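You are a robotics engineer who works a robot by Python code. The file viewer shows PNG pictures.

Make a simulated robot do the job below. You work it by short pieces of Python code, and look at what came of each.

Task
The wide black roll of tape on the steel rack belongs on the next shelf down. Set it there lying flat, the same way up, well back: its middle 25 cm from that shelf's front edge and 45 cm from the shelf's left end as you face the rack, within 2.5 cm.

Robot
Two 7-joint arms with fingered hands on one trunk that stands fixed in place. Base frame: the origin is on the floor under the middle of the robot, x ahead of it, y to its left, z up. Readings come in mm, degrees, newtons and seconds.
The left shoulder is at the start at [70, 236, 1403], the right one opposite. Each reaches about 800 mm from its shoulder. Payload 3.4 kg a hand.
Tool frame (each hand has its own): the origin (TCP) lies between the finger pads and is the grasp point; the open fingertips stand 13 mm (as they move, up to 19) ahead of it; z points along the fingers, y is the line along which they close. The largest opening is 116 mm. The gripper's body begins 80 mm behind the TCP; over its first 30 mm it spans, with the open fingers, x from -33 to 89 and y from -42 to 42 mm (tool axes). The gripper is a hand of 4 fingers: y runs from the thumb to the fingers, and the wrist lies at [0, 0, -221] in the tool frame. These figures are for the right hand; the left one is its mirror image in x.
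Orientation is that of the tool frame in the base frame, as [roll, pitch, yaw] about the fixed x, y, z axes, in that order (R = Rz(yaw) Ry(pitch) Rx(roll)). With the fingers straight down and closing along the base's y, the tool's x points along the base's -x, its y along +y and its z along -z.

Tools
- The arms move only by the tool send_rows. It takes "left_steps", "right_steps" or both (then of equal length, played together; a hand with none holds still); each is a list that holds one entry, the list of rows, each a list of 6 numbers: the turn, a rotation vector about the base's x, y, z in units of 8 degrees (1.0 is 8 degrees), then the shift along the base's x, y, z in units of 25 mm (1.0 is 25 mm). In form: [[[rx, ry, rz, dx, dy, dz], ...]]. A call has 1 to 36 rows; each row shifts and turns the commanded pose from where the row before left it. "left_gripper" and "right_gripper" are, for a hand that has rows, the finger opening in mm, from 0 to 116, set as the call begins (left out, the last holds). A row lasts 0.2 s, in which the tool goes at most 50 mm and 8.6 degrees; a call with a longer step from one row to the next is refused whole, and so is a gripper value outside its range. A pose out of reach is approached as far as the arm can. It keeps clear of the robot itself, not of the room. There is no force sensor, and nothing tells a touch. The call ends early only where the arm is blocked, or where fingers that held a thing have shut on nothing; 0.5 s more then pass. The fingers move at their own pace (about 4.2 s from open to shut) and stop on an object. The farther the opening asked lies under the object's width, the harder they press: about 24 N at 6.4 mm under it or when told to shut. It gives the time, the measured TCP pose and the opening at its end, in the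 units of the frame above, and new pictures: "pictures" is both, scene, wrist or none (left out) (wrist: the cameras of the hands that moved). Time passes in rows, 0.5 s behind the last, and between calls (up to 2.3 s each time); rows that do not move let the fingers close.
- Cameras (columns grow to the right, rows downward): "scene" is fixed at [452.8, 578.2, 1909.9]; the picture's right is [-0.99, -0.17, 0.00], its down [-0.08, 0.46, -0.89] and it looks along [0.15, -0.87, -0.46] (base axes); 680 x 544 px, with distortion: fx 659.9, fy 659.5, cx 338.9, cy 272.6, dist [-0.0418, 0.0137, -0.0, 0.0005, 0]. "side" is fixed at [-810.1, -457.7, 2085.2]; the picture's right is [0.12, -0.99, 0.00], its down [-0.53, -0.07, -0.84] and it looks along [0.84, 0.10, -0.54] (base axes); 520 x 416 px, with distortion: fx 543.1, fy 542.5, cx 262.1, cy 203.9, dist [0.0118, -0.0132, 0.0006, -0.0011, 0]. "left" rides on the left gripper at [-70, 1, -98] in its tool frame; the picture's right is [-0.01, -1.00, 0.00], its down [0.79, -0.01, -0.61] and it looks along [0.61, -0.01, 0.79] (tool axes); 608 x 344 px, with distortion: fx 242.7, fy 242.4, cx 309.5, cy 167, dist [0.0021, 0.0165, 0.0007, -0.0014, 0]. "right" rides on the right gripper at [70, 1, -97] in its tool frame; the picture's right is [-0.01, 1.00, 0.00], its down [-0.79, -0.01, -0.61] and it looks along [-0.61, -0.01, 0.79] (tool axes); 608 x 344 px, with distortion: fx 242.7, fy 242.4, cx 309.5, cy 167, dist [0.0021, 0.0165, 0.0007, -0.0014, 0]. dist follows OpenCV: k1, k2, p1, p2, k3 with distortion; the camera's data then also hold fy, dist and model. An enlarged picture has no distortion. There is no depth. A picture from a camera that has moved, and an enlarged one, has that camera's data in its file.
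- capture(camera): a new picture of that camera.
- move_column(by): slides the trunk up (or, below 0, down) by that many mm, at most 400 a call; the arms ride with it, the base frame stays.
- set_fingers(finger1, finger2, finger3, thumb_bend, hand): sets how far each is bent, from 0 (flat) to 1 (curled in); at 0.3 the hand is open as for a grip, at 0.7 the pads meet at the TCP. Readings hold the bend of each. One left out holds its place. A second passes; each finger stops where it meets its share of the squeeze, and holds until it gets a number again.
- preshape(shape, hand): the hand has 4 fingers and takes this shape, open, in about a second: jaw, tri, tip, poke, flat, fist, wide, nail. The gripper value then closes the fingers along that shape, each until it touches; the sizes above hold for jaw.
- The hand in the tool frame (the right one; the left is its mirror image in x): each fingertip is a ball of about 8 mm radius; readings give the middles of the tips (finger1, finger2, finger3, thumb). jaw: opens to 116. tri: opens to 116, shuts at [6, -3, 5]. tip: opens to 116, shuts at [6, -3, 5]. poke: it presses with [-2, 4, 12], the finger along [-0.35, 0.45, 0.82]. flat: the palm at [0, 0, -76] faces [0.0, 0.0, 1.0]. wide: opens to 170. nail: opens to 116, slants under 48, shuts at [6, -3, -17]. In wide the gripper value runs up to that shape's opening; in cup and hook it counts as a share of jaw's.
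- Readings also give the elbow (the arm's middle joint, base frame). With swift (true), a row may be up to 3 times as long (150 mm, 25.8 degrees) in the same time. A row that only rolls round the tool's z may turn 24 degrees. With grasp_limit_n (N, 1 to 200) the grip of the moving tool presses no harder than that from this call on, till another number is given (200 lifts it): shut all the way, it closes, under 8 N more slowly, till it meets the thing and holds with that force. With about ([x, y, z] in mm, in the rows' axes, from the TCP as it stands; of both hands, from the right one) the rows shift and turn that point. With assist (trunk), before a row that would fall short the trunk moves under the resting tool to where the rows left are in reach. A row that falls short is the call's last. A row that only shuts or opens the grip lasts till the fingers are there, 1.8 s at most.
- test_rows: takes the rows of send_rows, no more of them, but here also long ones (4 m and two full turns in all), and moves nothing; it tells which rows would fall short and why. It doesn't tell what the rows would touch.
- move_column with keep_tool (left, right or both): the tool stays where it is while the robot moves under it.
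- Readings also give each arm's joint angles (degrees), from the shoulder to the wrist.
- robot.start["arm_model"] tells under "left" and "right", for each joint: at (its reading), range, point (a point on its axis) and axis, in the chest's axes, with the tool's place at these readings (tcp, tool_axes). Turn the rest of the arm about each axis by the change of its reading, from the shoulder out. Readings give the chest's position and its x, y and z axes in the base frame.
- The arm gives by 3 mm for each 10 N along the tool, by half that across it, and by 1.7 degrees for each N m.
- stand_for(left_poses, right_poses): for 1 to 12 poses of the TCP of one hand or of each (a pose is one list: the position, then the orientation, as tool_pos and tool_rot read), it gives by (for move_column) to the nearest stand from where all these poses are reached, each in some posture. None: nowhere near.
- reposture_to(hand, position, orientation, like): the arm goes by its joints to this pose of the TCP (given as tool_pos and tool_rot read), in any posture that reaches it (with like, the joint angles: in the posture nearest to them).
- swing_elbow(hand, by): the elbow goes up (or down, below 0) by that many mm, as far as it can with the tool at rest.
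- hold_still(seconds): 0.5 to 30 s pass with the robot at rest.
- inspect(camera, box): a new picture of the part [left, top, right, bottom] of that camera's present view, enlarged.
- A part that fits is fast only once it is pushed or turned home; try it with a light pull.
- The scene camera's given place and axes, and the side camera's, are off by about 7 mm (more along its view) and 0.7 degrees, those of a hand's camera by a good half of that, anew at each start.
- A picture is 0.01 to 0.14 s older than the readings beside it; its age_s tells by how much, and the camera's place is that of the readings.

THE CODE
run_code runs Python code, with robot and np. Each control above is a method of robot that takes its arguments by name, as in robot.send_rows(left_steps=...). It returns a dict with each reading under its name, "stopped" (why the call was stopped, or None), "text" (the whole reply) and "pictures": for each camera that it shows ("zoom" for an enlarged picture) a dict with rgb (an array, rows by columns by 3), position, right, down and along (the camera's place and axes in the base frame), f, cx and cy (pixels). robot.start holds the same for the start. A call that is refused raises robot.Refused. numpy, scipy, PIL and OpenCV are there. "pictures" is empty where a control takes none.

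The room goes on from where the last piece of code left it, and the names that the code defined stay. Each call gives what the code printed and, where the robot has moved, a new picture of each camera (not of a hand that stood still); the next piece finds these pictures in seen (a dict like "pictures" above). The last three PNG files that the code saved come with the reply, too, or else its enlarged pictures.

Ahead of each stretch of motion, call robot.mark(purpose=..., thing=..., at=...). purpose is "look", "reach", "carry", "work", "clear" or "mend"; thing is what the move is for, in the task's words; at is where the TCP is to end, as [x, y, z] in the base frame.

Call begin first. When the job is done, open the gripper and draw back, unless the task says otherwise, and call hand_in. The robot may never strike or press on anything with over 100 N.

Request:
begin()

```text
The code runs in /workdir/runs/start0.
time_s: 0.0
left_tool_pos: [285.6, -3.6, 1599.2]
left_tool_rot: [-179.8, -0.1, -179.9]
left_width: 115.9
left_shape: jaw
left_bend: [0.3, 0.3, 0.3, 0.3]
left_fingertips: [[-19.1, 65.6, 5.1], [18.4, 66.0, 5.0], [18.8, -66.1, 4.6], [-18.9, -66.4, 4.6]]
left_joint angles: [165.1, 3.5, -110.4, 61.5, -16.8, 115.1, -28.4]
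left_elbow: [150.1, 226.8, 1666.0]
right_tool_pos: [356.3, -369.6, 1564.4]
right_tool_rot: [179.9, -0.1, 179.9]
right_width: 115.8
right_shape: jaw
right_bend: [0.3, 0.3, 0.3, 0.3]
right_fingertips: [[19.1, 65.9, 4.8], [-19.0, 65.8, 5.1], [-19.0, -66.1, 5.1], [19.7, -65.5, 5.2]]
right_joint angles: [1.9, 146.1, 18.5, 74.2, -34.9, 115.2, 96.5]
right_elbow: [90.9, -382.9, 1639.1]
trunk travel left (down, up): [-910.0, 30.0]
chest position: [1.7, -2.6, 1402.7]
chest axes: [[1.0, 0.0, -0.0015], [0.0, 1.0, 0.0012], [0.0015, -0.0012, 1.0]]
at 0 s; pictures: scene, right, left, side
```

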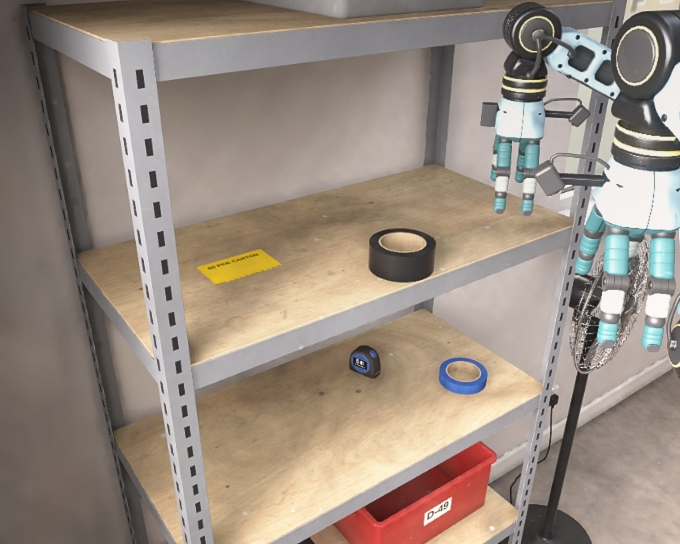

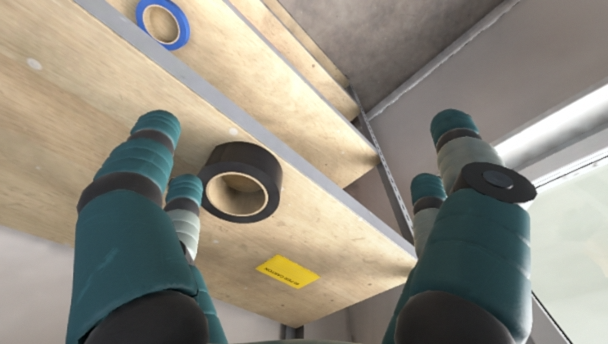

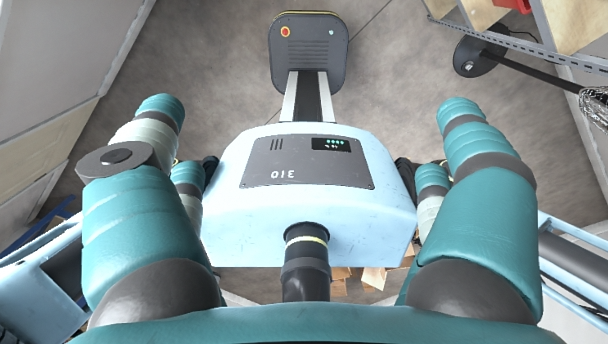

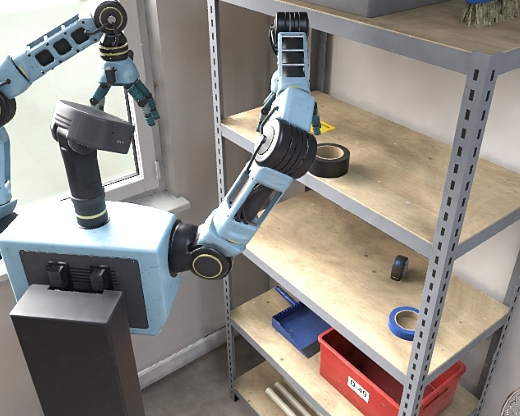

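```python
import json, pickle, cv2
from PIL import Image
s=robot.start
for k,v in s.items():
    if k not in('pictures','text'): print(k, v)
for k,p in s['pictures'].items():
    print(k,{a:(b if a!='rgb' else b.shape) for a,b in p.items()})
P0=s['pictures']
for k in ['scene','side','right']:
    im=Image.fromarray(P0[k]['rgb']); im=im.resize((im.width*2,im.height*2),Image.LANCZOS); im.save(f'{k}0.png')
```

```text
stopped None
time_s 0.0
left_tool_pos [285.6, -3.6, 1599.2]
left_tool_rot [-179.8, -0.1, -179.9]
left_width 115.9
left_shape jaw
left_bend [0.3, 0.3, 0.3, 0.3]
left_fingertips [[-19.1, 65.6, 5.1], [18.4, 66.0, 5.0], [18.8, -66.1, 4.6], [-18.9, -66.4, 4.6]]
left_joint angles [165.1, 3.5, -110.4, 61.5, -16.8, 115.1, -28.4]
left_elbow [150.1, 226.8, 1666.0]
right_tool_pos [356.3, -369.6, 1564.4]
right_tool_rot [179.9, -0.1, 179.9]
right_width 115.8
right_shape jaw
right_bend [0.3, 0.3, 0.3, 0.3]
right_fingertips [[19.1, 65.9, 4.8], [-19.0, 65.8, 5.1], [-19.0, -66.1, 5.1], [19.7, -65.5, 5.2]]
right_joint angles [1.9, 146.1, 18.5, 74.2, -34.9, 115.2, 96.5]
right_elbow [90.9, -382.9, 1639.1]
trunk travel left (down, up) [-910.0, 30.0]
chest position [1.7, -2.6, 1402.7]
chest axes [[1.0, 0.0, -0.0015], [0.0, 1.0, 0.0012], [0.0015, -0.0012, 1.0]]
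arm_model {'left': {'at': [165.07, 3.46, -110.42, 61.53, -16.81, 115.14, -28.41], 'range': [[-66.0, 170.0], [-23.0, 147.0], [-147.0, 147.0], [2.0, 144.0], [-164.0, 164.0], [-115.0, 115.0], [-172.0, 172.0]], 'point': [[67.9, 170.9, 0.0], [67.9, 237.8, -0.1], [88.9, 242.9, 79.1], [147.9, 227.8, 262.8], [191.4, 165.1, 329.4], [280.4, 1.5, 418.2], [280.6, 1.2, 363.2]], 'axis': [[0.0, -1.0, 0.0012], [-0.9666, 0.0003, 0.2562], [-0.2558, -0.0615, -0.9648], [0.9005, 0.3479, -0.2609], [-0.4311, 0.793, -0.4304], [0.8785, 0.4777, 0.0002], [-0.0031, 0.0053, 1.0]], 'slides': [False, False, False, False, False, False, False], 'tcp': [281.1, 0.3, 196.8], 'tool_axes': [[-1.0, -0.0022, -0.0031], [-0.0022, 1.0, -0.0054], [0.0031, -0.0053, -1.0]]}, 'right': {'at': [1.85, 146.12, 18.54, 74.18, -34.94, 115.19, 96.47], 'range': [[-66.0, 170.0], [-23.0, 147.0], [-147.0, 147.0], [2.0, 144.0], [-164.0, 164.0], [-115.0, 115.0], [-172.0, 172.0]], 'point': [[67.9, -167.5, 0.4], [67.9, -234.4, 0.5], [65.6, -280.0, 68.6], [87.2, -379.0, 233.6], [166.3, -386.4, 296.4], [351.6, -365.3, 384.6], [351.8, -365.3, 329.6]], 'axis': [[0.0, -1.0, 0.0012], [-0.9994, 0.0, -0.0339], [-0.0281, -0.5565, 0.8304], [-0.3357, 0.7877, 0.5165], [0.8982, 0.1026, 0.4274], [-0.1127, 0.9936, -0.0015], [0.0021, -0.0013, -1.0]], 'slides': [False, False, False, False, False, False, False], 'tcp': [352.1, -365.6, 163.2], 'tool_axes': [[-1.0, -0.0001, -0.0021], [-0.0001, 1.0, -0.0013], [0.0021, -0.0013, -1.0]]}}
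scene {'position': array([ 452.8,  578.2, 1909.9]), 'right': array([-0.9854, -0.1701,  0.    ]), 'down': array([-0.0788,  0.4568, -0.8861]), 'along': array([ 0.1507, -0.8732, -0.4635]), 'f': 659.9, 'cx': 338.9, 'cy': 272.6, 'fy': 659.5, 'dist': array([-0.0418,  0.0137, -0.    ,  0.0005,  0.    ]), 'model': 'radial', 'age_s': 0.048, 'rgb': (544, 680, 3)}
right {'position': array([ 286.6, -369.2, 1661.4]), 'right': array([ 9.8e-03,  1.0e+00, -2.0e-04]), 'down': array([ 0.7958, -0.0077,  0.6054]), 'along': array([ 0.6054, -0.0061, -0.7958]), 'f': 242.7, 'cx': 309.5, 'cy': 167.0, 'fy': 242.4, 'dist': array([ 0.0021,  0.0165,  0.0007, -0.0014,  0.    ]), 'model': 'radial', 'age_s': 0.052, 'rgb': (344, 608, 3)}
left {'position': array([ 355.5,   -3.4, 1696.2]), 'right': array([ 0.0125, -0.9999,  0.0029]), 'down': array([-0.7952, -0.0082,  0.6063]), 'along': array([-0.6062, -0.0098, -0.7952]), 'f': 242.7, 'cx': 309.5, 'cy': 167.0, 'fy': 242.4, 'dist': array([ 0.0021,  0.0165,  0.0007, -0.0014,  0.    ]), 'model': 'radial', 'age_s': 0.019, 'rgb': (344, 608, 3)}
side {'position': array([-810.1, -457.7, 2085.2]), 'right': array([ 0.1225, -0.9925,  0.    ]), 'down': array([-0.5342, -0.066 , -0.8428]), 'along': array([ 0.8364,  0.1033, -0.5382]), 'f': 543.1, 'cx': 262.1, 'cy': 203.9, 'fy': 542.5, 'dist': array([ 0.0118, -0.0132,  0.0006, -0.0011,  0.    ]), 'model': 'radial', 'age_s': 0.047, 'rgb': (416, 520, 3)}
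at 0 s; pictures: scene0.png, side0.png, right0.png
```

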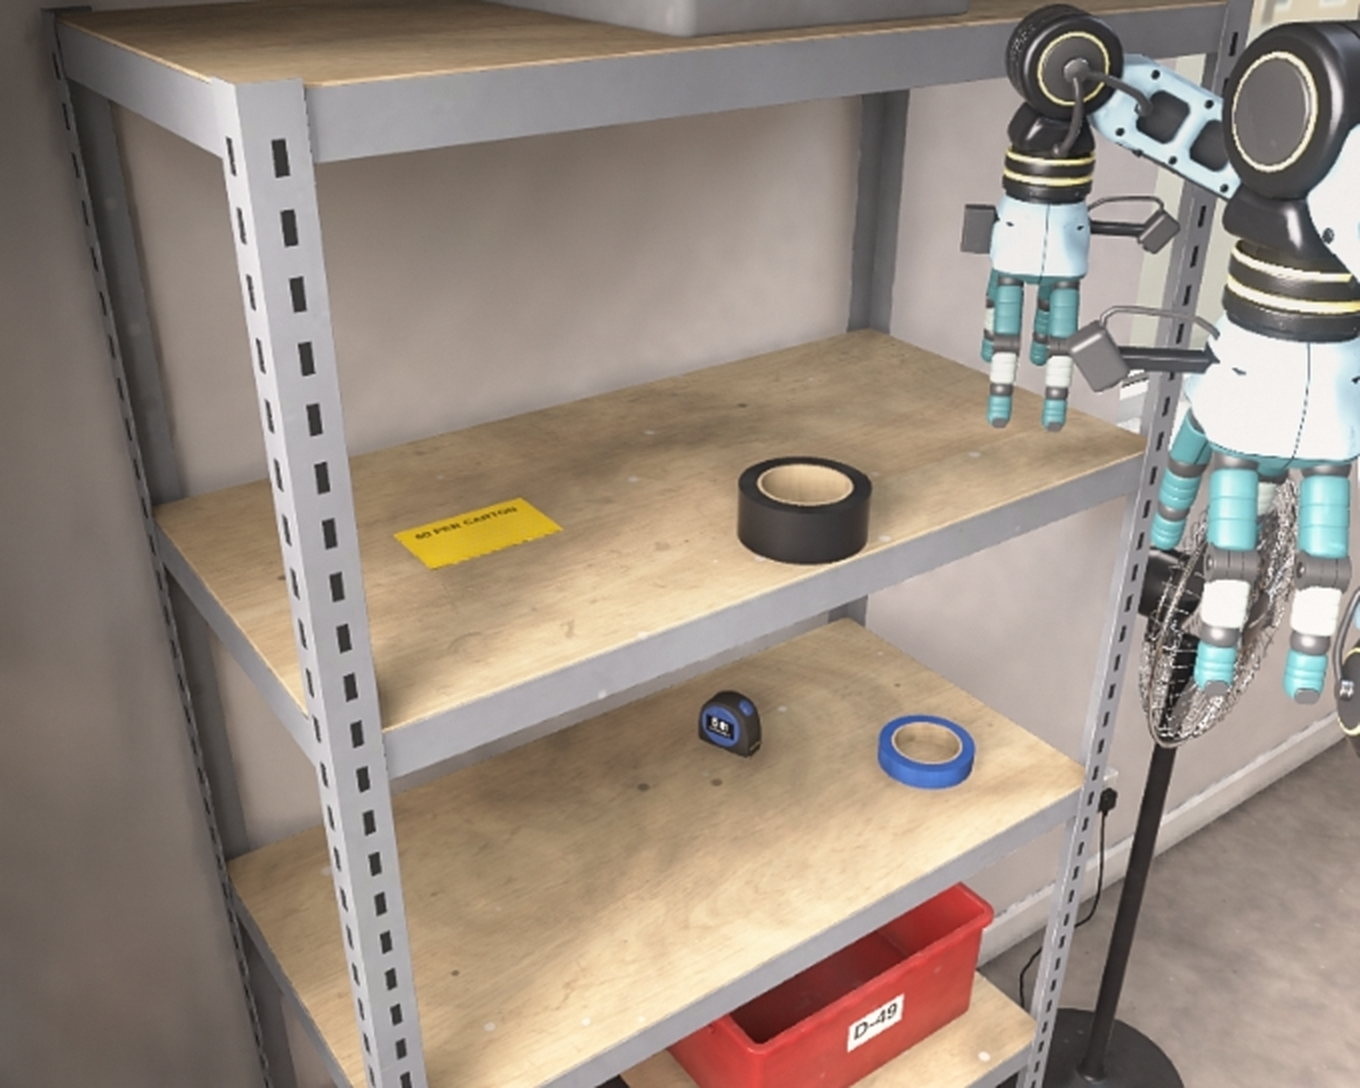

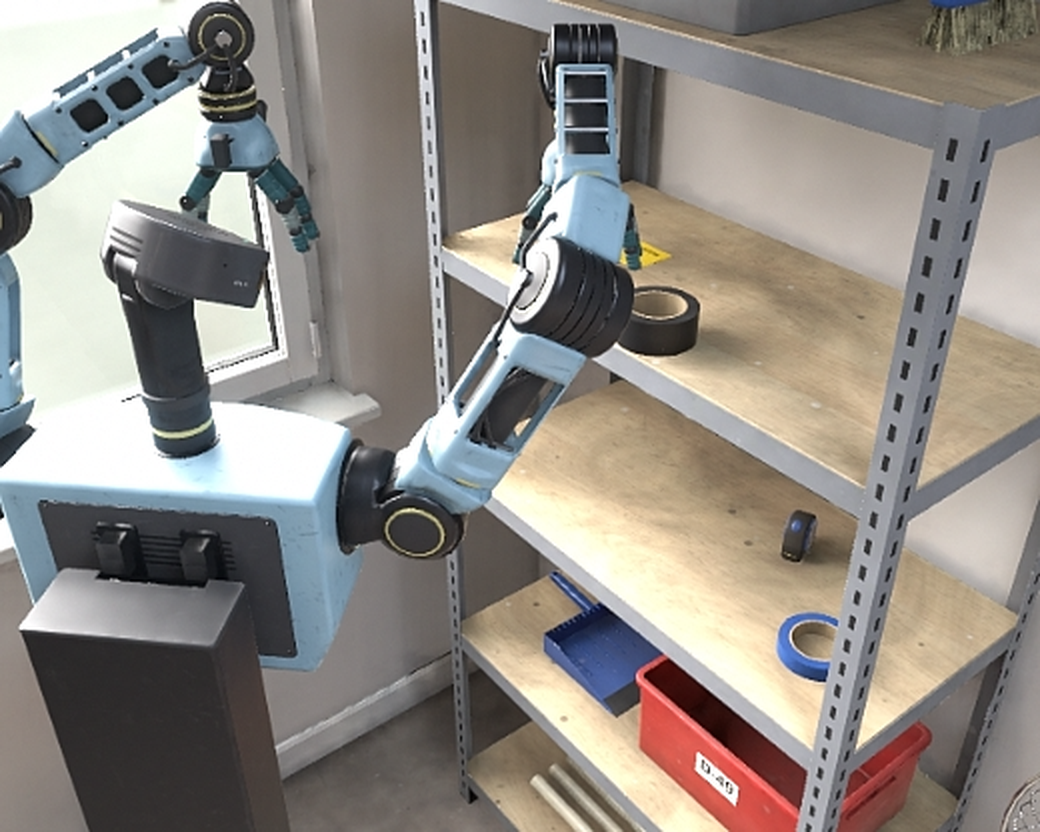

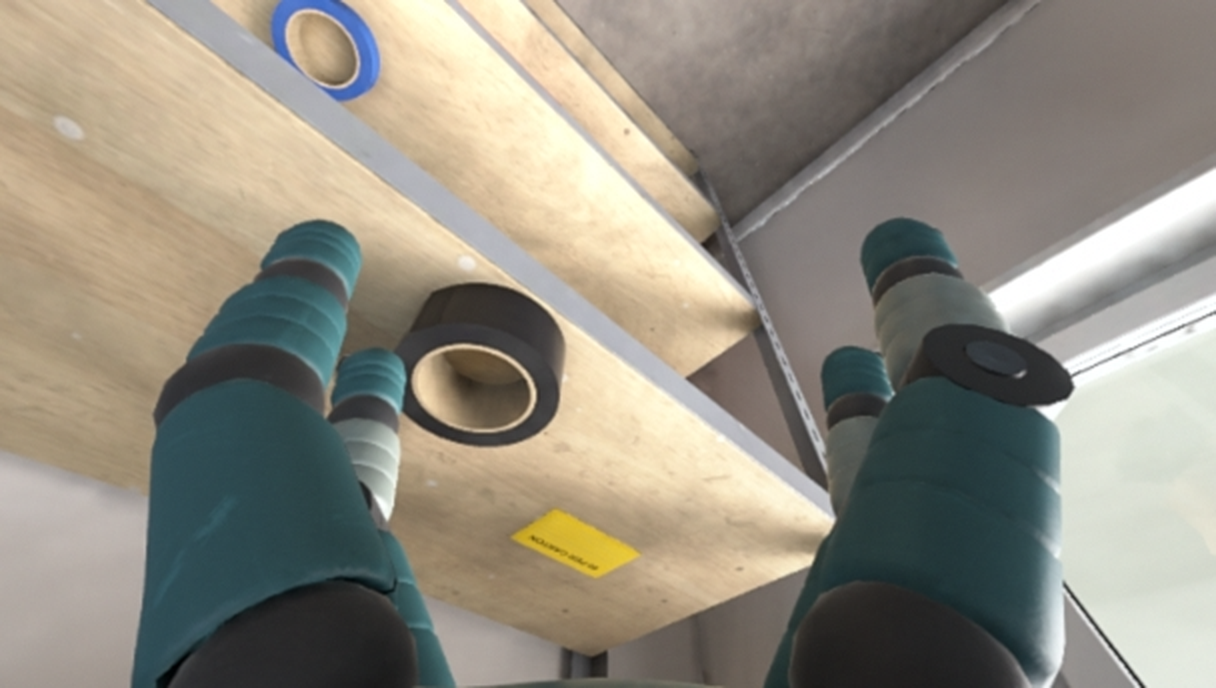

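```python
from scipy.spatial.transform import Rotation as Rot
from scipy.optimize import least_squares
np.set_printoptions(precision=2,suppress=True)
def Kd(p):
    return np.array([[p['f'],0,p['cx']],[0,p.get('fy',p['f']),p['cy']],[0,0,1.]]), np.array(p.get('dist',np.zeros(5)),float)
def Rm(p):
    R=np.array([p['right'],p['down'],p['along']],float)
    u,_,vt=np.linalg.svd(R); return u@vt
def ray(p,uv):
    K,d=Kd(p); n=cv2.undistortPoints(np.array([[uv]],float),K,d)[0,0]
    v=Rm(p).T@np.array([n[0],n[1],1]); return np.array(p['position'],float), v/np.linalg.norm(v)
def proj(p,X):
    K,d=Kd(p); X=np.atleast_2d(np.array(X,float)); c=(X-p['position'])@Rm(p).T
    return cv2.projectPoints(c,np.zeros(3),np.zeros(3),K,d)[0][:,0]
def tri(obs):
    A=np.zeros((3,3));b=np.zeros(3);rs=[ray(p,uv) for p,uv in obs]
    for o,v in rs:
        M=np.eye(3)-np.outer(v,v);A+=M;b+=M@o
    X=np.linalg.solve(A,b)
    return X,[round(float(np.linalg.norm(np.cross(X-o,v))),1) for o,v in rs]
def onz(p,uv,z):
    o,v=ray(p,uv);return o+v*(z-o[2])/v[2]
h=lambda u,v:((u+.5)/2-.5,(v+.5)/2-.5)
S,D,Rr=P0['scene'],P0['side'],P0['right']
print('roll top',tri([(S,h(805,483)),(D,h(659,303)),(Rr,h(474,386))]))
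print('blue top',tri([(S,h(927,742)),(D,h(820,639)),(Rr,h(322,47))]))
print('upper FL',tri([(S,h(381,730)),(D,h(444,246))]))
print('upper FR',tri([(S,h(1143,450)),(D,h(866,488))]))
print('lower FR',tri([(S,h(1082,788)),(D,h(812,750))]))
print('label',tri([(S,h(563,529)),(Rr,h(555,508))]))
print('label',tri([(S,h(520,498)),(Rr,h(511,537)),(D,h(671,256))]))
print('spot',tri([(S,h(974,455)),(Rr,h(68,127)),(D,h(816,404))]))
print('spot',tri([(S,h(884,538)),(Rr,h(466,262))]))
print('measure',tri([(S,h(730,722)),(D,h(799,535))]))
print('knot',tri([(S,h(716,782)),(D,h(733,513))]))
r=robot.inspect(camera='scene',box=[345,205,465,301]); print({a:(b if a!='rgb' else b.shape) for a,b in r['pictures']['zoom'].items()}); Zroll_s=r['pictures']['zoom']
r=robot.inspect(camera='side',box=[285,125,372,195]); Zroll_d=r['pictures']['zoom']
r=robot.inspect(camera='right',box=[160,135,320,230]); Zroll_r=r['pictures']['zoom']
```

```text
roll top (array([ 519.75, -475.83, 1416.58]), [5.9, 3.1, 4.1])
blue top (array([ 371.88, -739.37,  966.87]), [8.0, 1.9, 6.4])
upper FL (array([ 785.28, -131.19, 1364.44]), [4.1, 4.1])
upper FR (array([ 192.82, -715.34, 1371.02]), [5.3, 5.3])
lower FR (array([ 193.48, -716.85,  940.2 ]), [4.1, 4.1])
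label (array([ 732.11, -440.66, 1373.91]), [2.8, 2.8])
label (array([ 786.76, -494.9 , 1370.08]), [6.9, 1.6, 6.9])
spot (array([ 362.75, -677.6 , 1369.09]), [5.5, 2.2, 3.4])
spot (array([ 447.36, -475.04, 1372.84]), [3.1, 3.1])
measure (array([ 612.34, -734.37,  968.85]), [7.5, 7.5])
knot (array([ 619.11, -619.57,  981.68]), [7.5, 7.5])
{'position': array([ 452.8,  578.2, 1909.9]), 'right': array([-0.99, -0.17,  0.  ]), 'down': array([-0.08,  0.46, -0.89]), 'along': array([ 0.15, -0.87, -0.46]), 'f': 3731.3, 'cx': -34.3, 'cy': 383.7, 'age_s': 0.048, 'rgb': (545, 680, 3)}
at 0 s; pictures: 002_zoom.png, 003_zoom.png, 004_zoom.png
```

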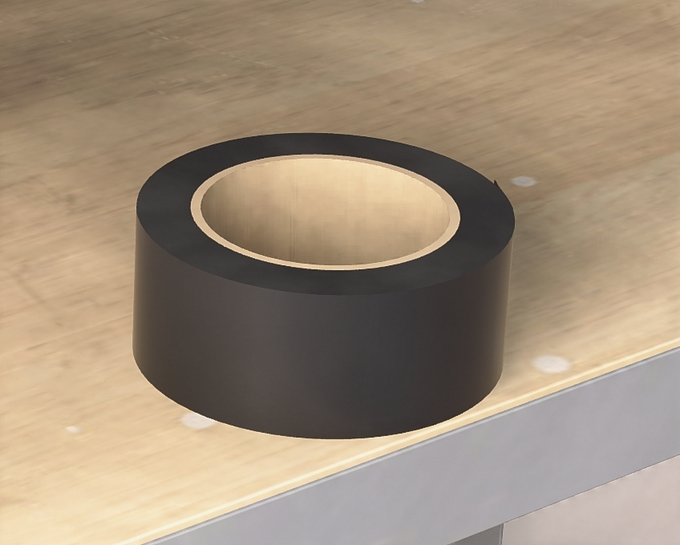

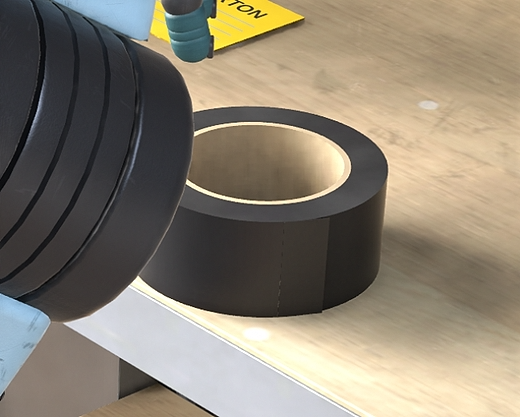

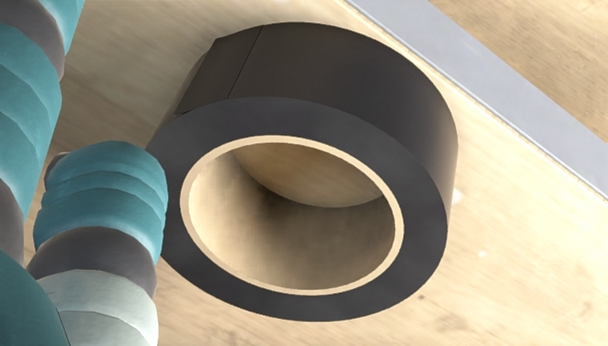

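```python
def mosaic(cam,base,sc=4):
    H,W=base['rgb'].shape[:2]
    M=dict(position=base['position'],right=base['right'],down=base['down'],along=base['along'],f=base['f']*sc,cx=(base['cx']+.5)*sc-.5,cy=(base['cy']+.5)*sc-.5)
    out=np.zeros((H*sc,W*sc,3),np.uint8)
    w,hh=W//sc,H//sc
    for y in np.linspace(0,H-hh,sc+1).astype(int):
        for x in np.linspace(0,W-w,sc+1).astype(int):
            z=robot.inspect(camera=cam,box=[int(x),int(y),int(x+w),int(y+hh)])['pictures']['zoom']
            Hm=Kd(M)[0]@Rm(M)@Rm(z).T@np.linalg.inv(Kd(z)[0])
            im=cv2.warpPerspective(z['rgb'],Hm,(W*sc,H*sc),flags=cv2.INTER_CUBIC,borderMode=cv2.BORDER_REPLICATE)
            m=cv2.warpPerspective(np.ones(z['rgb'].shape[:2],np.uint8),Hm,(W*sc,H*sc),flags=cv2.INTER_NEAREST)>0
            out[m]=im[m]
    M['rgb']=out; return M
MS=mosaic('scene',S); MD=mosaic('side',D); MR=mosaic('right',Rr)
def crop(M,box,name,k=1,grid=100,pts=None,lines=None):
    x0,y0,x1,y1=box
    im=M['rgb'][y0:y1,x0:x1].copy()
    if k!=1: im=cv2.resize(im,None,fx=k,fy=k,interpolation=cv2.INTER_CUBIC if k>1 else cv2.INTER_AREA)
    T=lambda q:(np.array(q)-[x0,y0]+.5)*k-.5
    if grid:
        for x in range((x0//grid+1)*grid,x1,grid):
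            u=int(T([x,y0])[0]);cv2.line(im,(u,0),(u,8),(255,0,0),1);cv2.putText(im,str(x),(u+2,18),0,.4,(255,0,0),1)
        for y in range((y0//grid+1)*grid,y1,grid):
            v=int(T([x0,y])[1]);cv2.line(im,(0,v),(8,v),(255,0,0),1);cv2.putText(im,str(y),(10,v+4),0,.4,(255,0,0),1)
    for L in (lines or []):
        q=T(proj(M,L)); cv2.polylines(im,[np.clip(q*16,-1e6,1e6).astype(np.int32)],False,(255,0,255),1,cv2.LINE_AA,4)
    if pts is not None:
        for q in T(proj(M,pts)): cv2.drawMarker(im,tuple(int(round(a)) for a in q),(255,0,0),cv2.MARKER_CROSS,9,1)
    Image.fromarray(im).save(name)
crop(MS,(200,900,1300,2176),'a.png'); crop(MS,(1350,600,2450,1800),'b.png'); crop(MD,(820,300,2080,1664),'c.png')
```

```text
at 0 s; pictures: a.png, b.png, c.png
```

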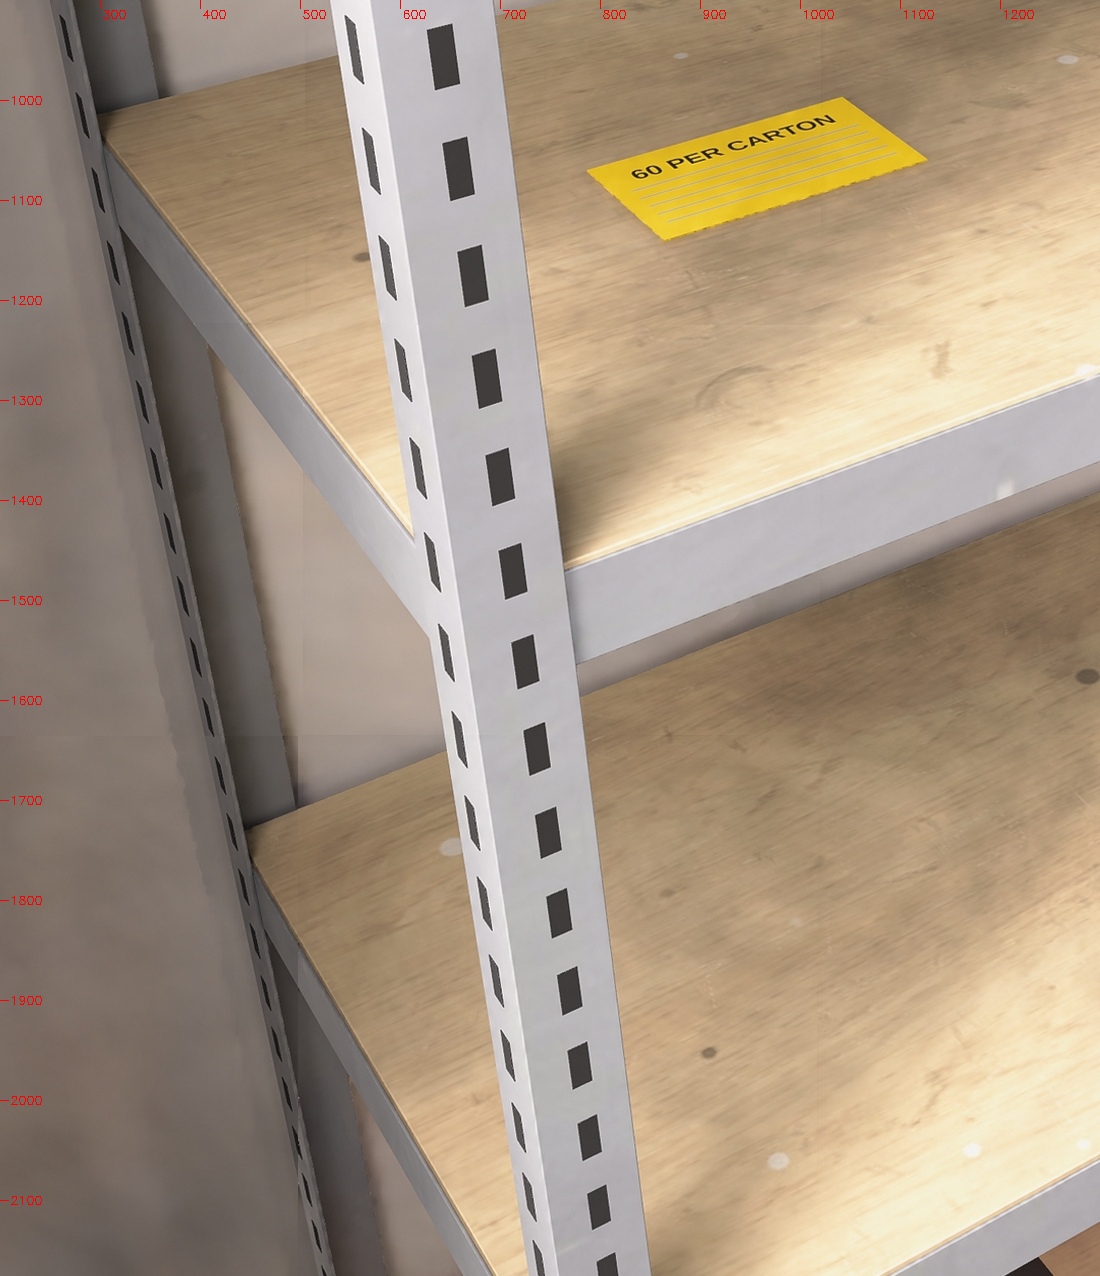

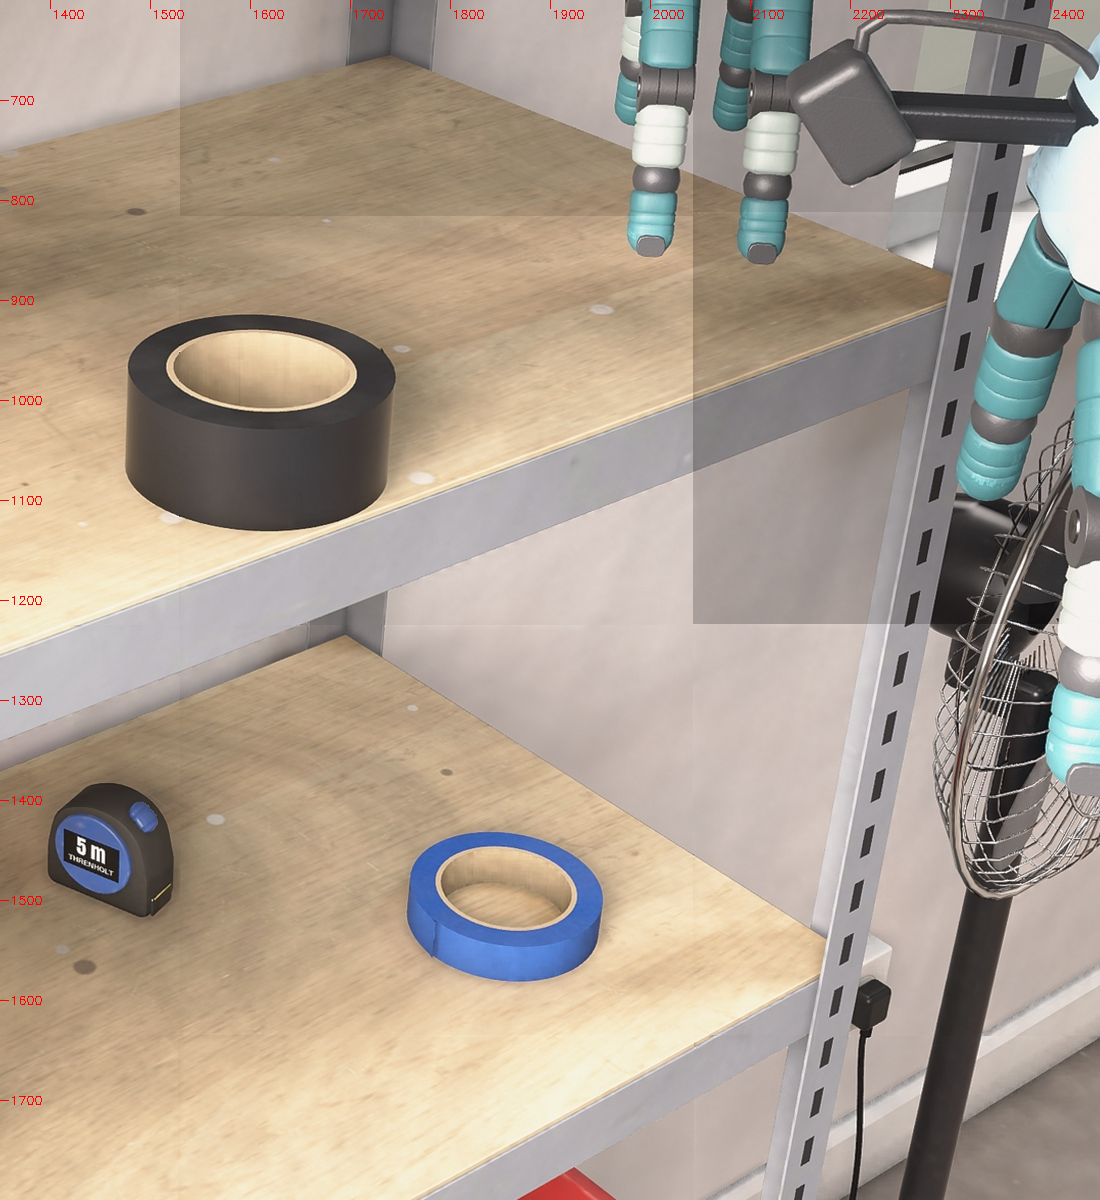

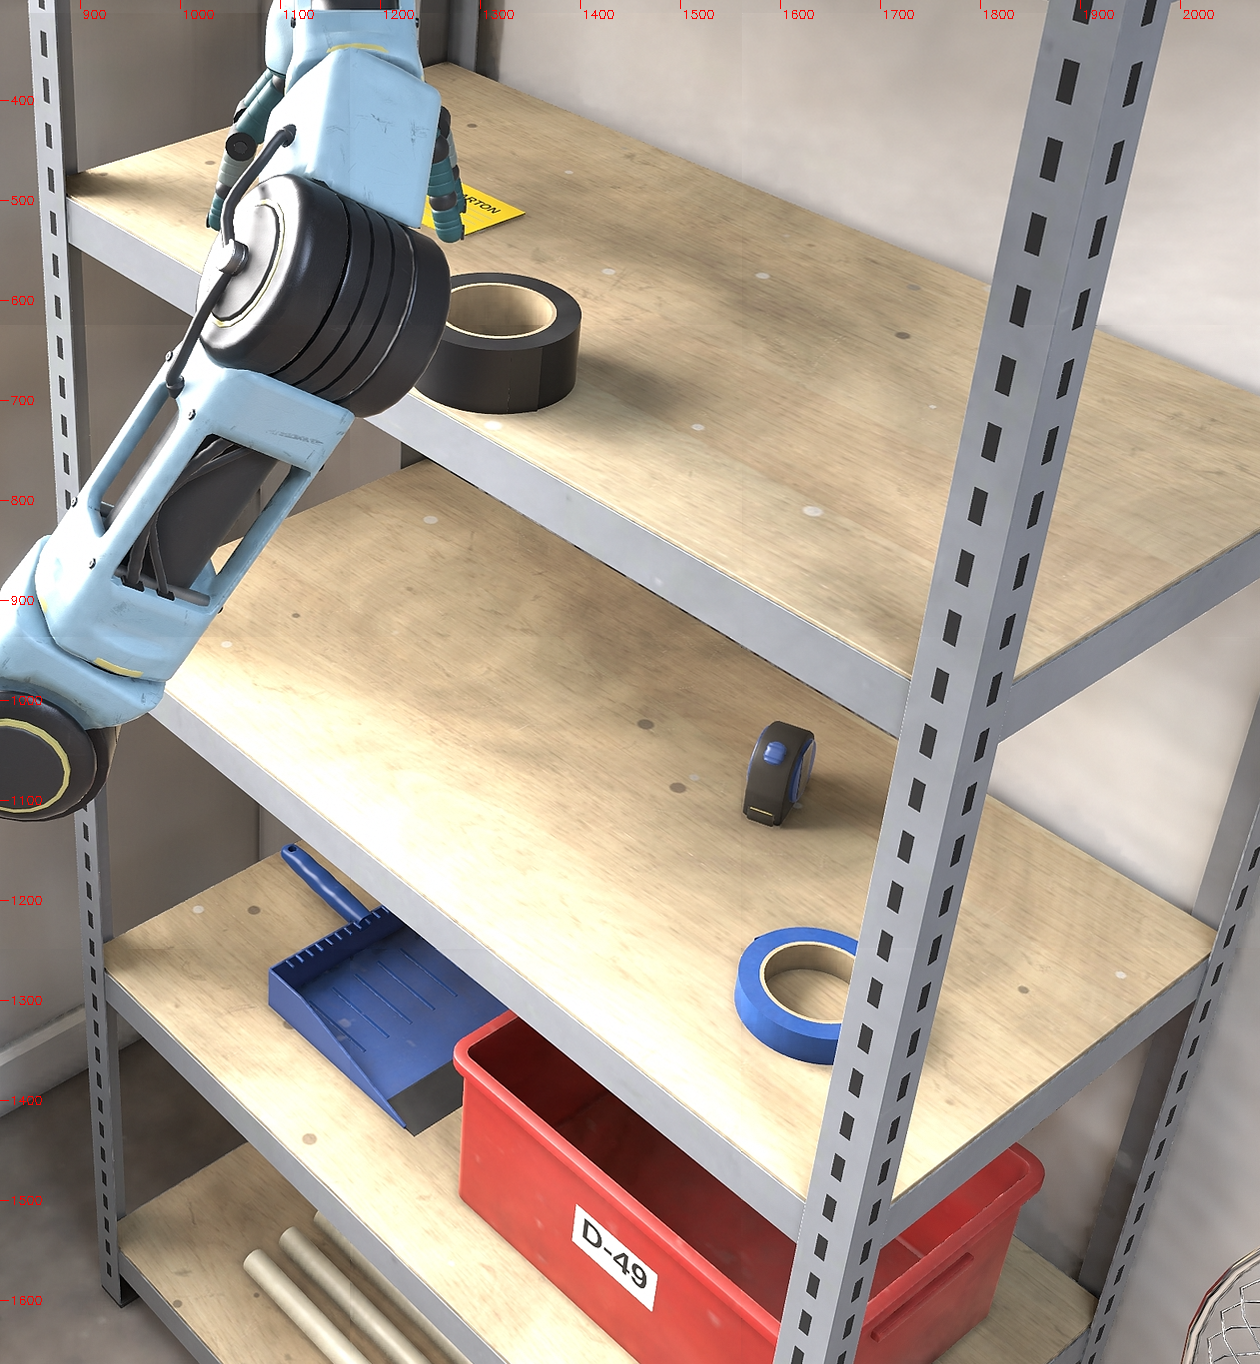

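```python
crop(MR,(0,0,1300,1000),'a.png'); crop(MR,(750,300,1900,1376),'b.png'); crop(MS,(1900,0,2720,1500),'c.png',pts=np.vstack([np.array(s[a+'_tool_pos'])+Rot.from_euler('xyz',s[a+'_tool_rot'],degrees=True).apply(s[a+'_fingertips']) for a in ('left','right')]))
```

```text
at 0 s; pictures: a.png, b.png, c.png
```

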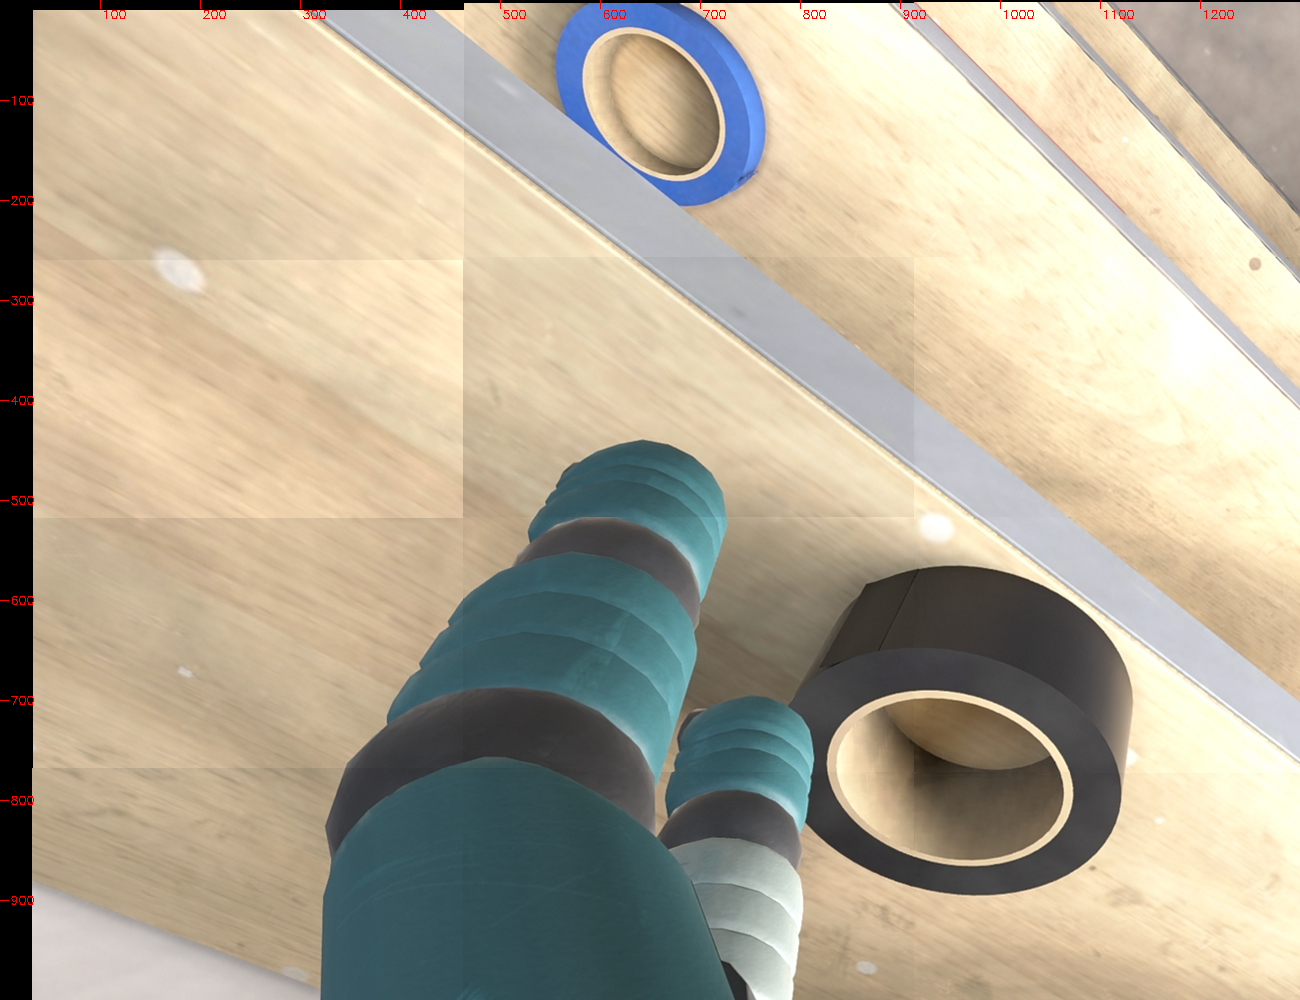

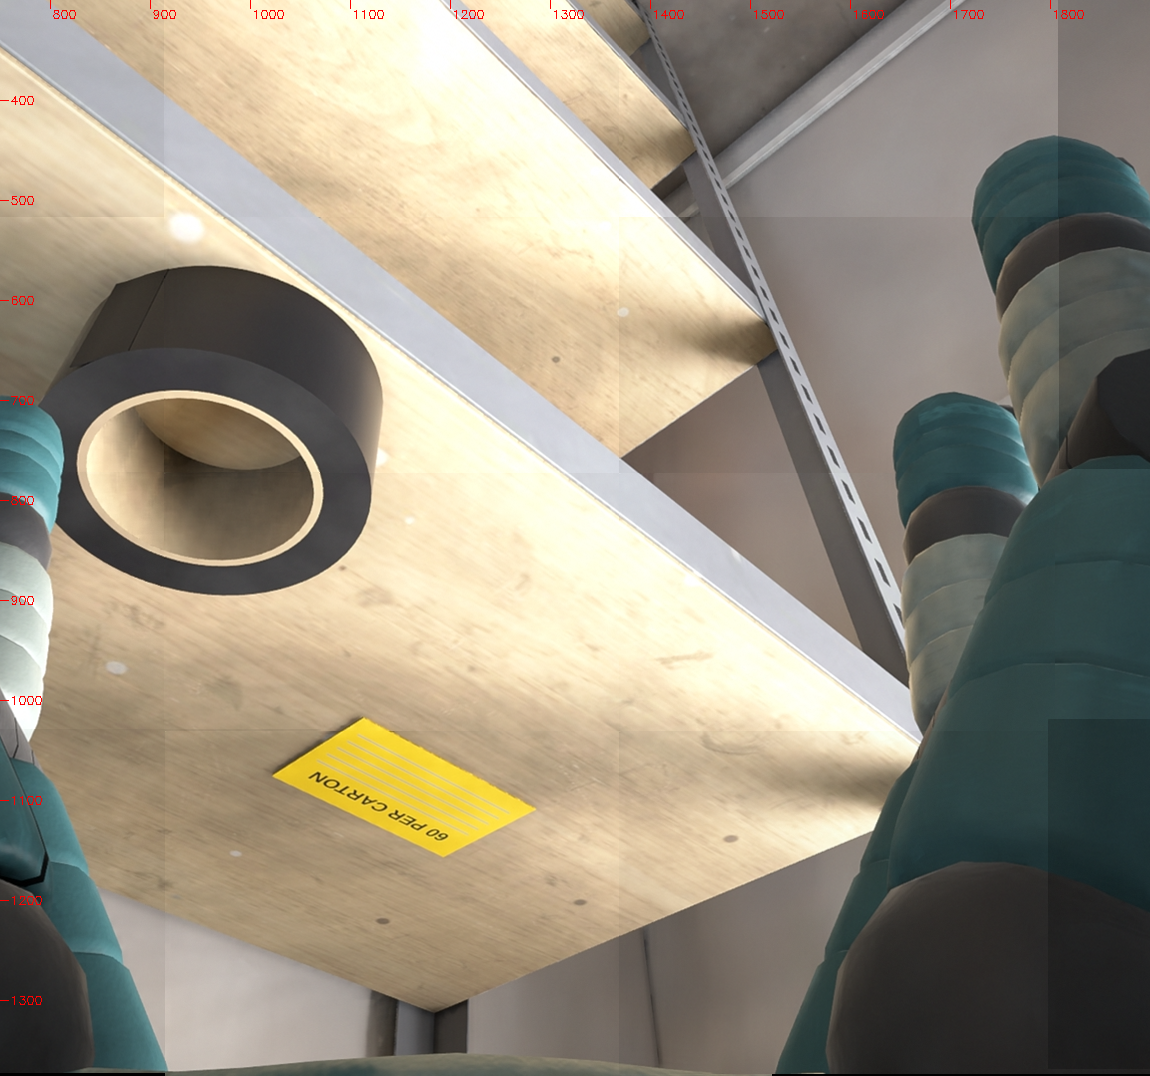

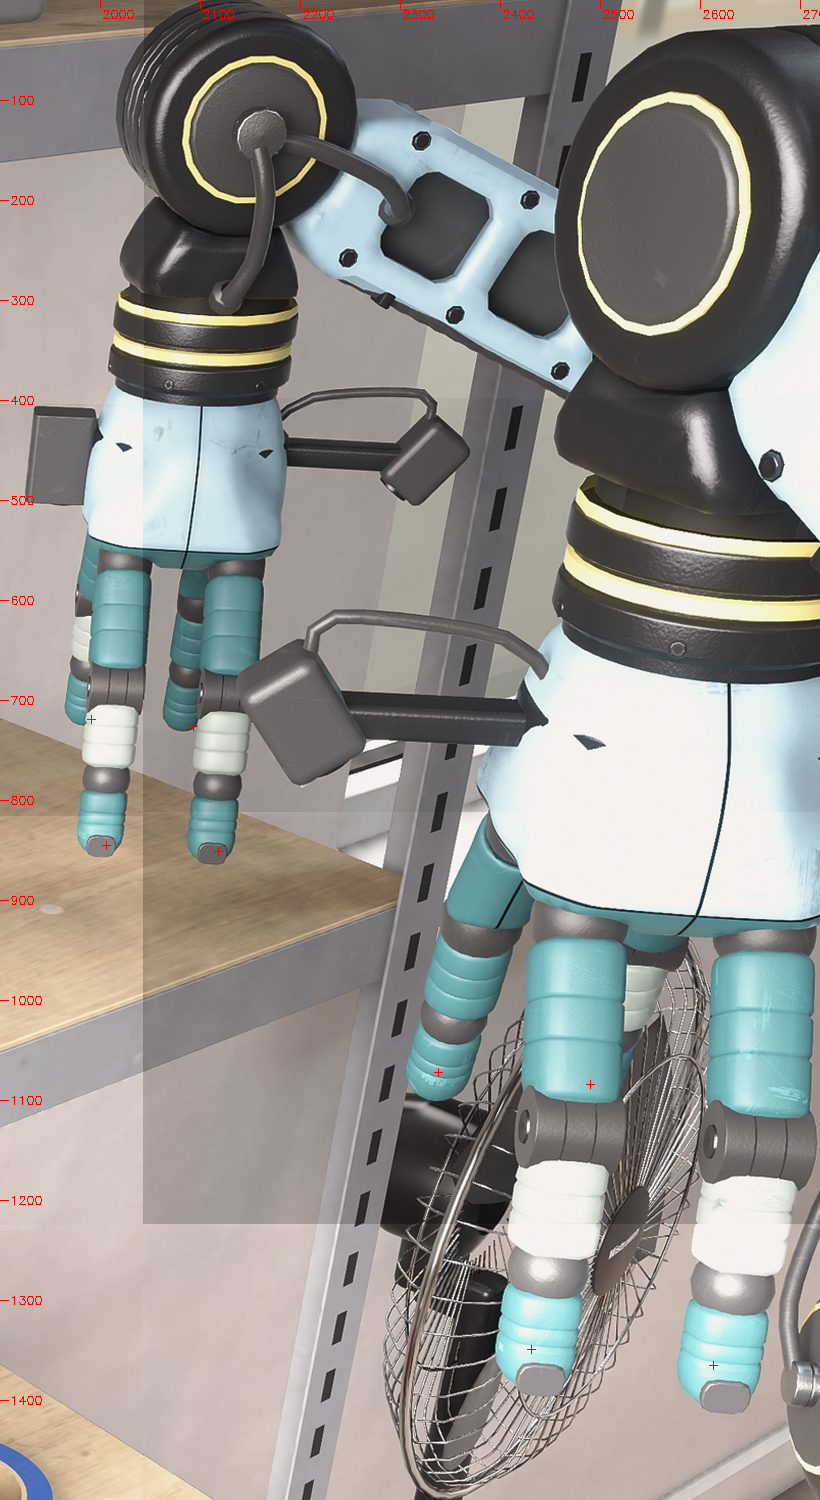

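```python
cams={'S':MS,'D':MD,'R':MR}
U=[dict(S=(1952,909),D=(1632,811),R=(178,269)),dict(S=(1771,1078),D=(1312,726),R=(935,527)),dict(S=(1751,948),D=(1518,727)),
dict(S=(1267,959),D=(1428,571),R=(866,967)),dict(S=(880,956),D=(1389,472),R=(985,1153)),dict(S=(1486,811),D=(1722,635)),dict(S=(1677,820),D=(1753,706),R=(184,672)),
dict(S=(562,1157),D=(1030,462),R=(1480,1138)),dict(D=(1291,425),R=(1132,1221)),dict(S=(1432,1124),R=(1159,820)),dict(S=(1375,1084),R=(1092,868)),
dict(S=(1043,997),D=(1345,513),R=(1022,1075)),dict(S=(1128,1059),R=(1113,1017)),dict(S=(786,1069),R=(1194,1156)),dict(S=(865,1139),R=(1286,1109))]
Lw=[dict(S=(1435,1567),D=(1497,1087)),dict(S=(1287,1576),D=(1465,1024)),dict(S=(909,1952),D=(1116,915),R=(1306,659)),dict(S=(978,2061),D=(1046,944),R=(1373,612)),
dict(S=(651,1747),D=(1250,819)),dict(S=(1762,1308),D=(1941,1274)),dict(S=(1796,1372),D=(1843,1289)),dict(S=(1411,1549),D=(1515,1077))]
edges=[('U','f',dict(S=[(766,1470),(1300,1275),(2296,906)],D=[(887,497),(1727,981)],R=[(320,14),(1300,764),(1670,1040)])),
('L','f',dict(S=[(1075,2175),(1300,2063),(1765,1799),(2172,1578)],D=[(985,995),(1624,1503)],R=[(890,5),(1515,622)])),
('U','l',dict(S=[(305,1045),(613,1441)],D=[(886,475),(1050,425)],R=[(1220,1299),(1625,1130)])),
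('L','l',dict(S=[(452,1762),(690,2170)],D=[(1040,845),(1220,767)],R=[(1372,757),(1507,664)])),
('L','r',dict(S=[(1696,1235),(2160,1528)],D=[(1712,1500),(2030,1256)])),
('U','r',dict(S=[(1741,655),(2285,868)],D=[(1834,985),(2079,833)])),
('L','b',dict(S=[(497,1707),(645,1650),(1350,1368),(1696,1235)],D=[(1808,1095),(2015,1215)])),
('U','b',dict(S=[(358,997),(1741,655)],D=[(1268,362),(2079,695)],R=[(1185,1312)]))]
tipsR=np.array(s['right_tool_pos'])+Rot.from_euler('xyz',s['right_tool_rot'],degrees=True).apply(s['right_fingertips'])
tipsL=np.array(s['left_tool_pos'])+Rot.from_euler('xyz',s['left_tool_rot'],degrees=True).apply(s['left_fingertips'])
print(proj(MS,tipsR),proj(MS,tipsL),proj(MD,tipsR),proj(MD,tipsL),proj(MR,tipsR))
def adj(p,d):
    R=Rm(p)@Rot.from_rotvec(np.radians(d[3:6])).as_matrix().T
    q=dict(p);q['position']=p['position']+d[:3];q['right'],q['down'],q['along']=R;return q
known=[]
def unpack(x):
    C={k:adj(cams[k],x[6*i:6*i+6]) for i,k in enumerate('SDR')}
    return C,x[18:25],x[25:].reshape(-1,2)
def rackpt(rk,a,b,z):
    th=np.radians(rk[2]);eb=np.array([np.cos(th),np.sin(th),0]);ea=np.array([np.sin(th),-np.cos(th),0])
    return np.array([rk[0],rk[1],z])+a*ea+b*eb
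def res(x,verbose=False):
    C,rk,pts=unpack(x);r=[]
    for i,sg in enumerate([1,1,.55]): r+=list(x[6*i:6*i+3]/(5*sg))+list(x[6*i+3:6*i+6]/(.45*sg))
    for j,o in enumerate(U+Lw):
        X=[*pts[j],rk[5] if j<len(U) else rk[6]]
        for k,uv in o.items():
            e=proj(C[k],X)[0]-uv; r+=list(e/1.0)
            if verbose and np.abs(e).max()>1.5: print('pt',j,k,e)
    W,Dp=rk[3],rk[4]
    for lv,sd,o in edges:
        z=rk[5] if lv=='U' else rk[6]
        ab={'f':[(0,0),(W*.7,0)],'b':[(0,Dp),(W*.7,Dp)],'l':[(0,0),(0,Dp)],'r':[(W,0),(W,Dp)]}[sd]
        for k,uvs in o.items():
            q=proj(C[k],[rackpt(rk,*t,z) for t in ab]);d=q[1]-q[0];n=np.array([-d[1],d[0]])/np.linalg.norm(d)
            e=(np.array(uvs)-q[0])@n; r+=list(e/2)
            if verbose: print(lv,sd,k,e)
    for k,X,uv,sg in known:
        e=proj(C[k],X)[0]-uv; r+=list(e/sg)
        if verbose: print('known',k,e)
    return np.array(r)
p0=[tri([(cams[k],uv) for k,uv in o.items()])[0][:2] for o in U+Lw]
x0=np.r_[np.zeros(18),810,-105,-45,900,400,1369,940,np.ravel(p0)]
sol=least_squares(res,x0,loss='soft_l1');C,rk,pts=unpack(sol.x);res(sol.x,True)
print(sol.x[:18].reshape(3,6),rk, np.sqrt(np.diag(np.linalg.inv(sol.jac.T@sol.jac)))[18:25])
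crop(C['S'],(1900,600,2720,1500),'a.png',pts=np.vstack([tipsL,tipsR]))
crop(C['D'],(300,250,1400,650),'b.png',k=1.4,pts=np.vstack([tipsL,tipsR]))
crop(C['R'],(450,350,2000,950),'c.png',pts=tipsR)
```

```text
[[2118.19  851.19]
 [2005.66  844.88]
 [1991.25  719.45]
 [2092.65  725.8 ]] [[2430.89 1348.88]
 [2613.46 1365.35]
 [2489.68 1083.57]
 [2337.93 1072.08]] [[1028.7   505.96]
 [1037.36  479.97]
 [1259.9   491.7 ]
 [1255.92  519.31]] [[391.13 442.54]
 [365.37 468.3 ]
 [593.63 478.74]
 [613.79 452.11]] [[1816.17  480.1 ]
 [1717.56  730.14]
 [ 768.96  734.71]
 [ 673.11  481.18]]
pt 4 S [ 0.84 -3.08]
pt 4 R [0.54 1.61]
pt 7 S [  0.51 119.55]
pt 7 D [  0.16 -18.33]
pt 7 R [-0.49 33.17]
pt 11 S [-1.18  1.67]
pt 11 D [0.46 1.68]
pt 11 R [-0.39 -2.08]
pt 12 S [-0.78  2.15]
pt 12 R [-0.86 -2.69]
pt 13 S [-0.47  2.12]
pt 13 R [-1.25 -1.68]
pt 14 S [-0.51  2.2 ]
pt 14 R [-1.35 -3.18]
U f S [3.12 3.77 0.01]
U f D [-0.75  1.5 ]
U f R [ 0.07 -4.33 -0.29]
L f S [-6.45  4.27 -2.07  1.2 ]
L f D [3.49 1.12]
L f R [-1.99 -2.38]
U l S [-3.24 -6.03]
U l D [0.04 0.21]
U l R [2.15 0.94]
L l S [2.05 1.44]
L l D [ 0.19 -0.31]
L l R [1.3  0.51]
L r S [-1.8  -0.49]
L r D [-3.65  0.65]
U r S [-1.23 -0.15]
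U r D [2.64 2.03]
L b S [-0.34  0.97 -2.54  0.76]
L b D [ 1.47 -1.72]
U b S [ 0.13 -0.38]
U b D [ 0.7  -0.64]
U b R [1.23]
[[ 5.1  -4.25  0.15  0.44  0.53 -0.27]
 [-0.57 -0.59  6.62  0.44  0.    0.13]
 [-0.96  1.27 -1.41  0.34  0.16  0.25]] [ 799.83  -94.4   -45.03  899.66  445.13 1369.51  942.68] [4.42 3.78 0.21 4.05 2.39 3.24 4.57]
at 0 s; pictures: a.png, b.png, c.png
```

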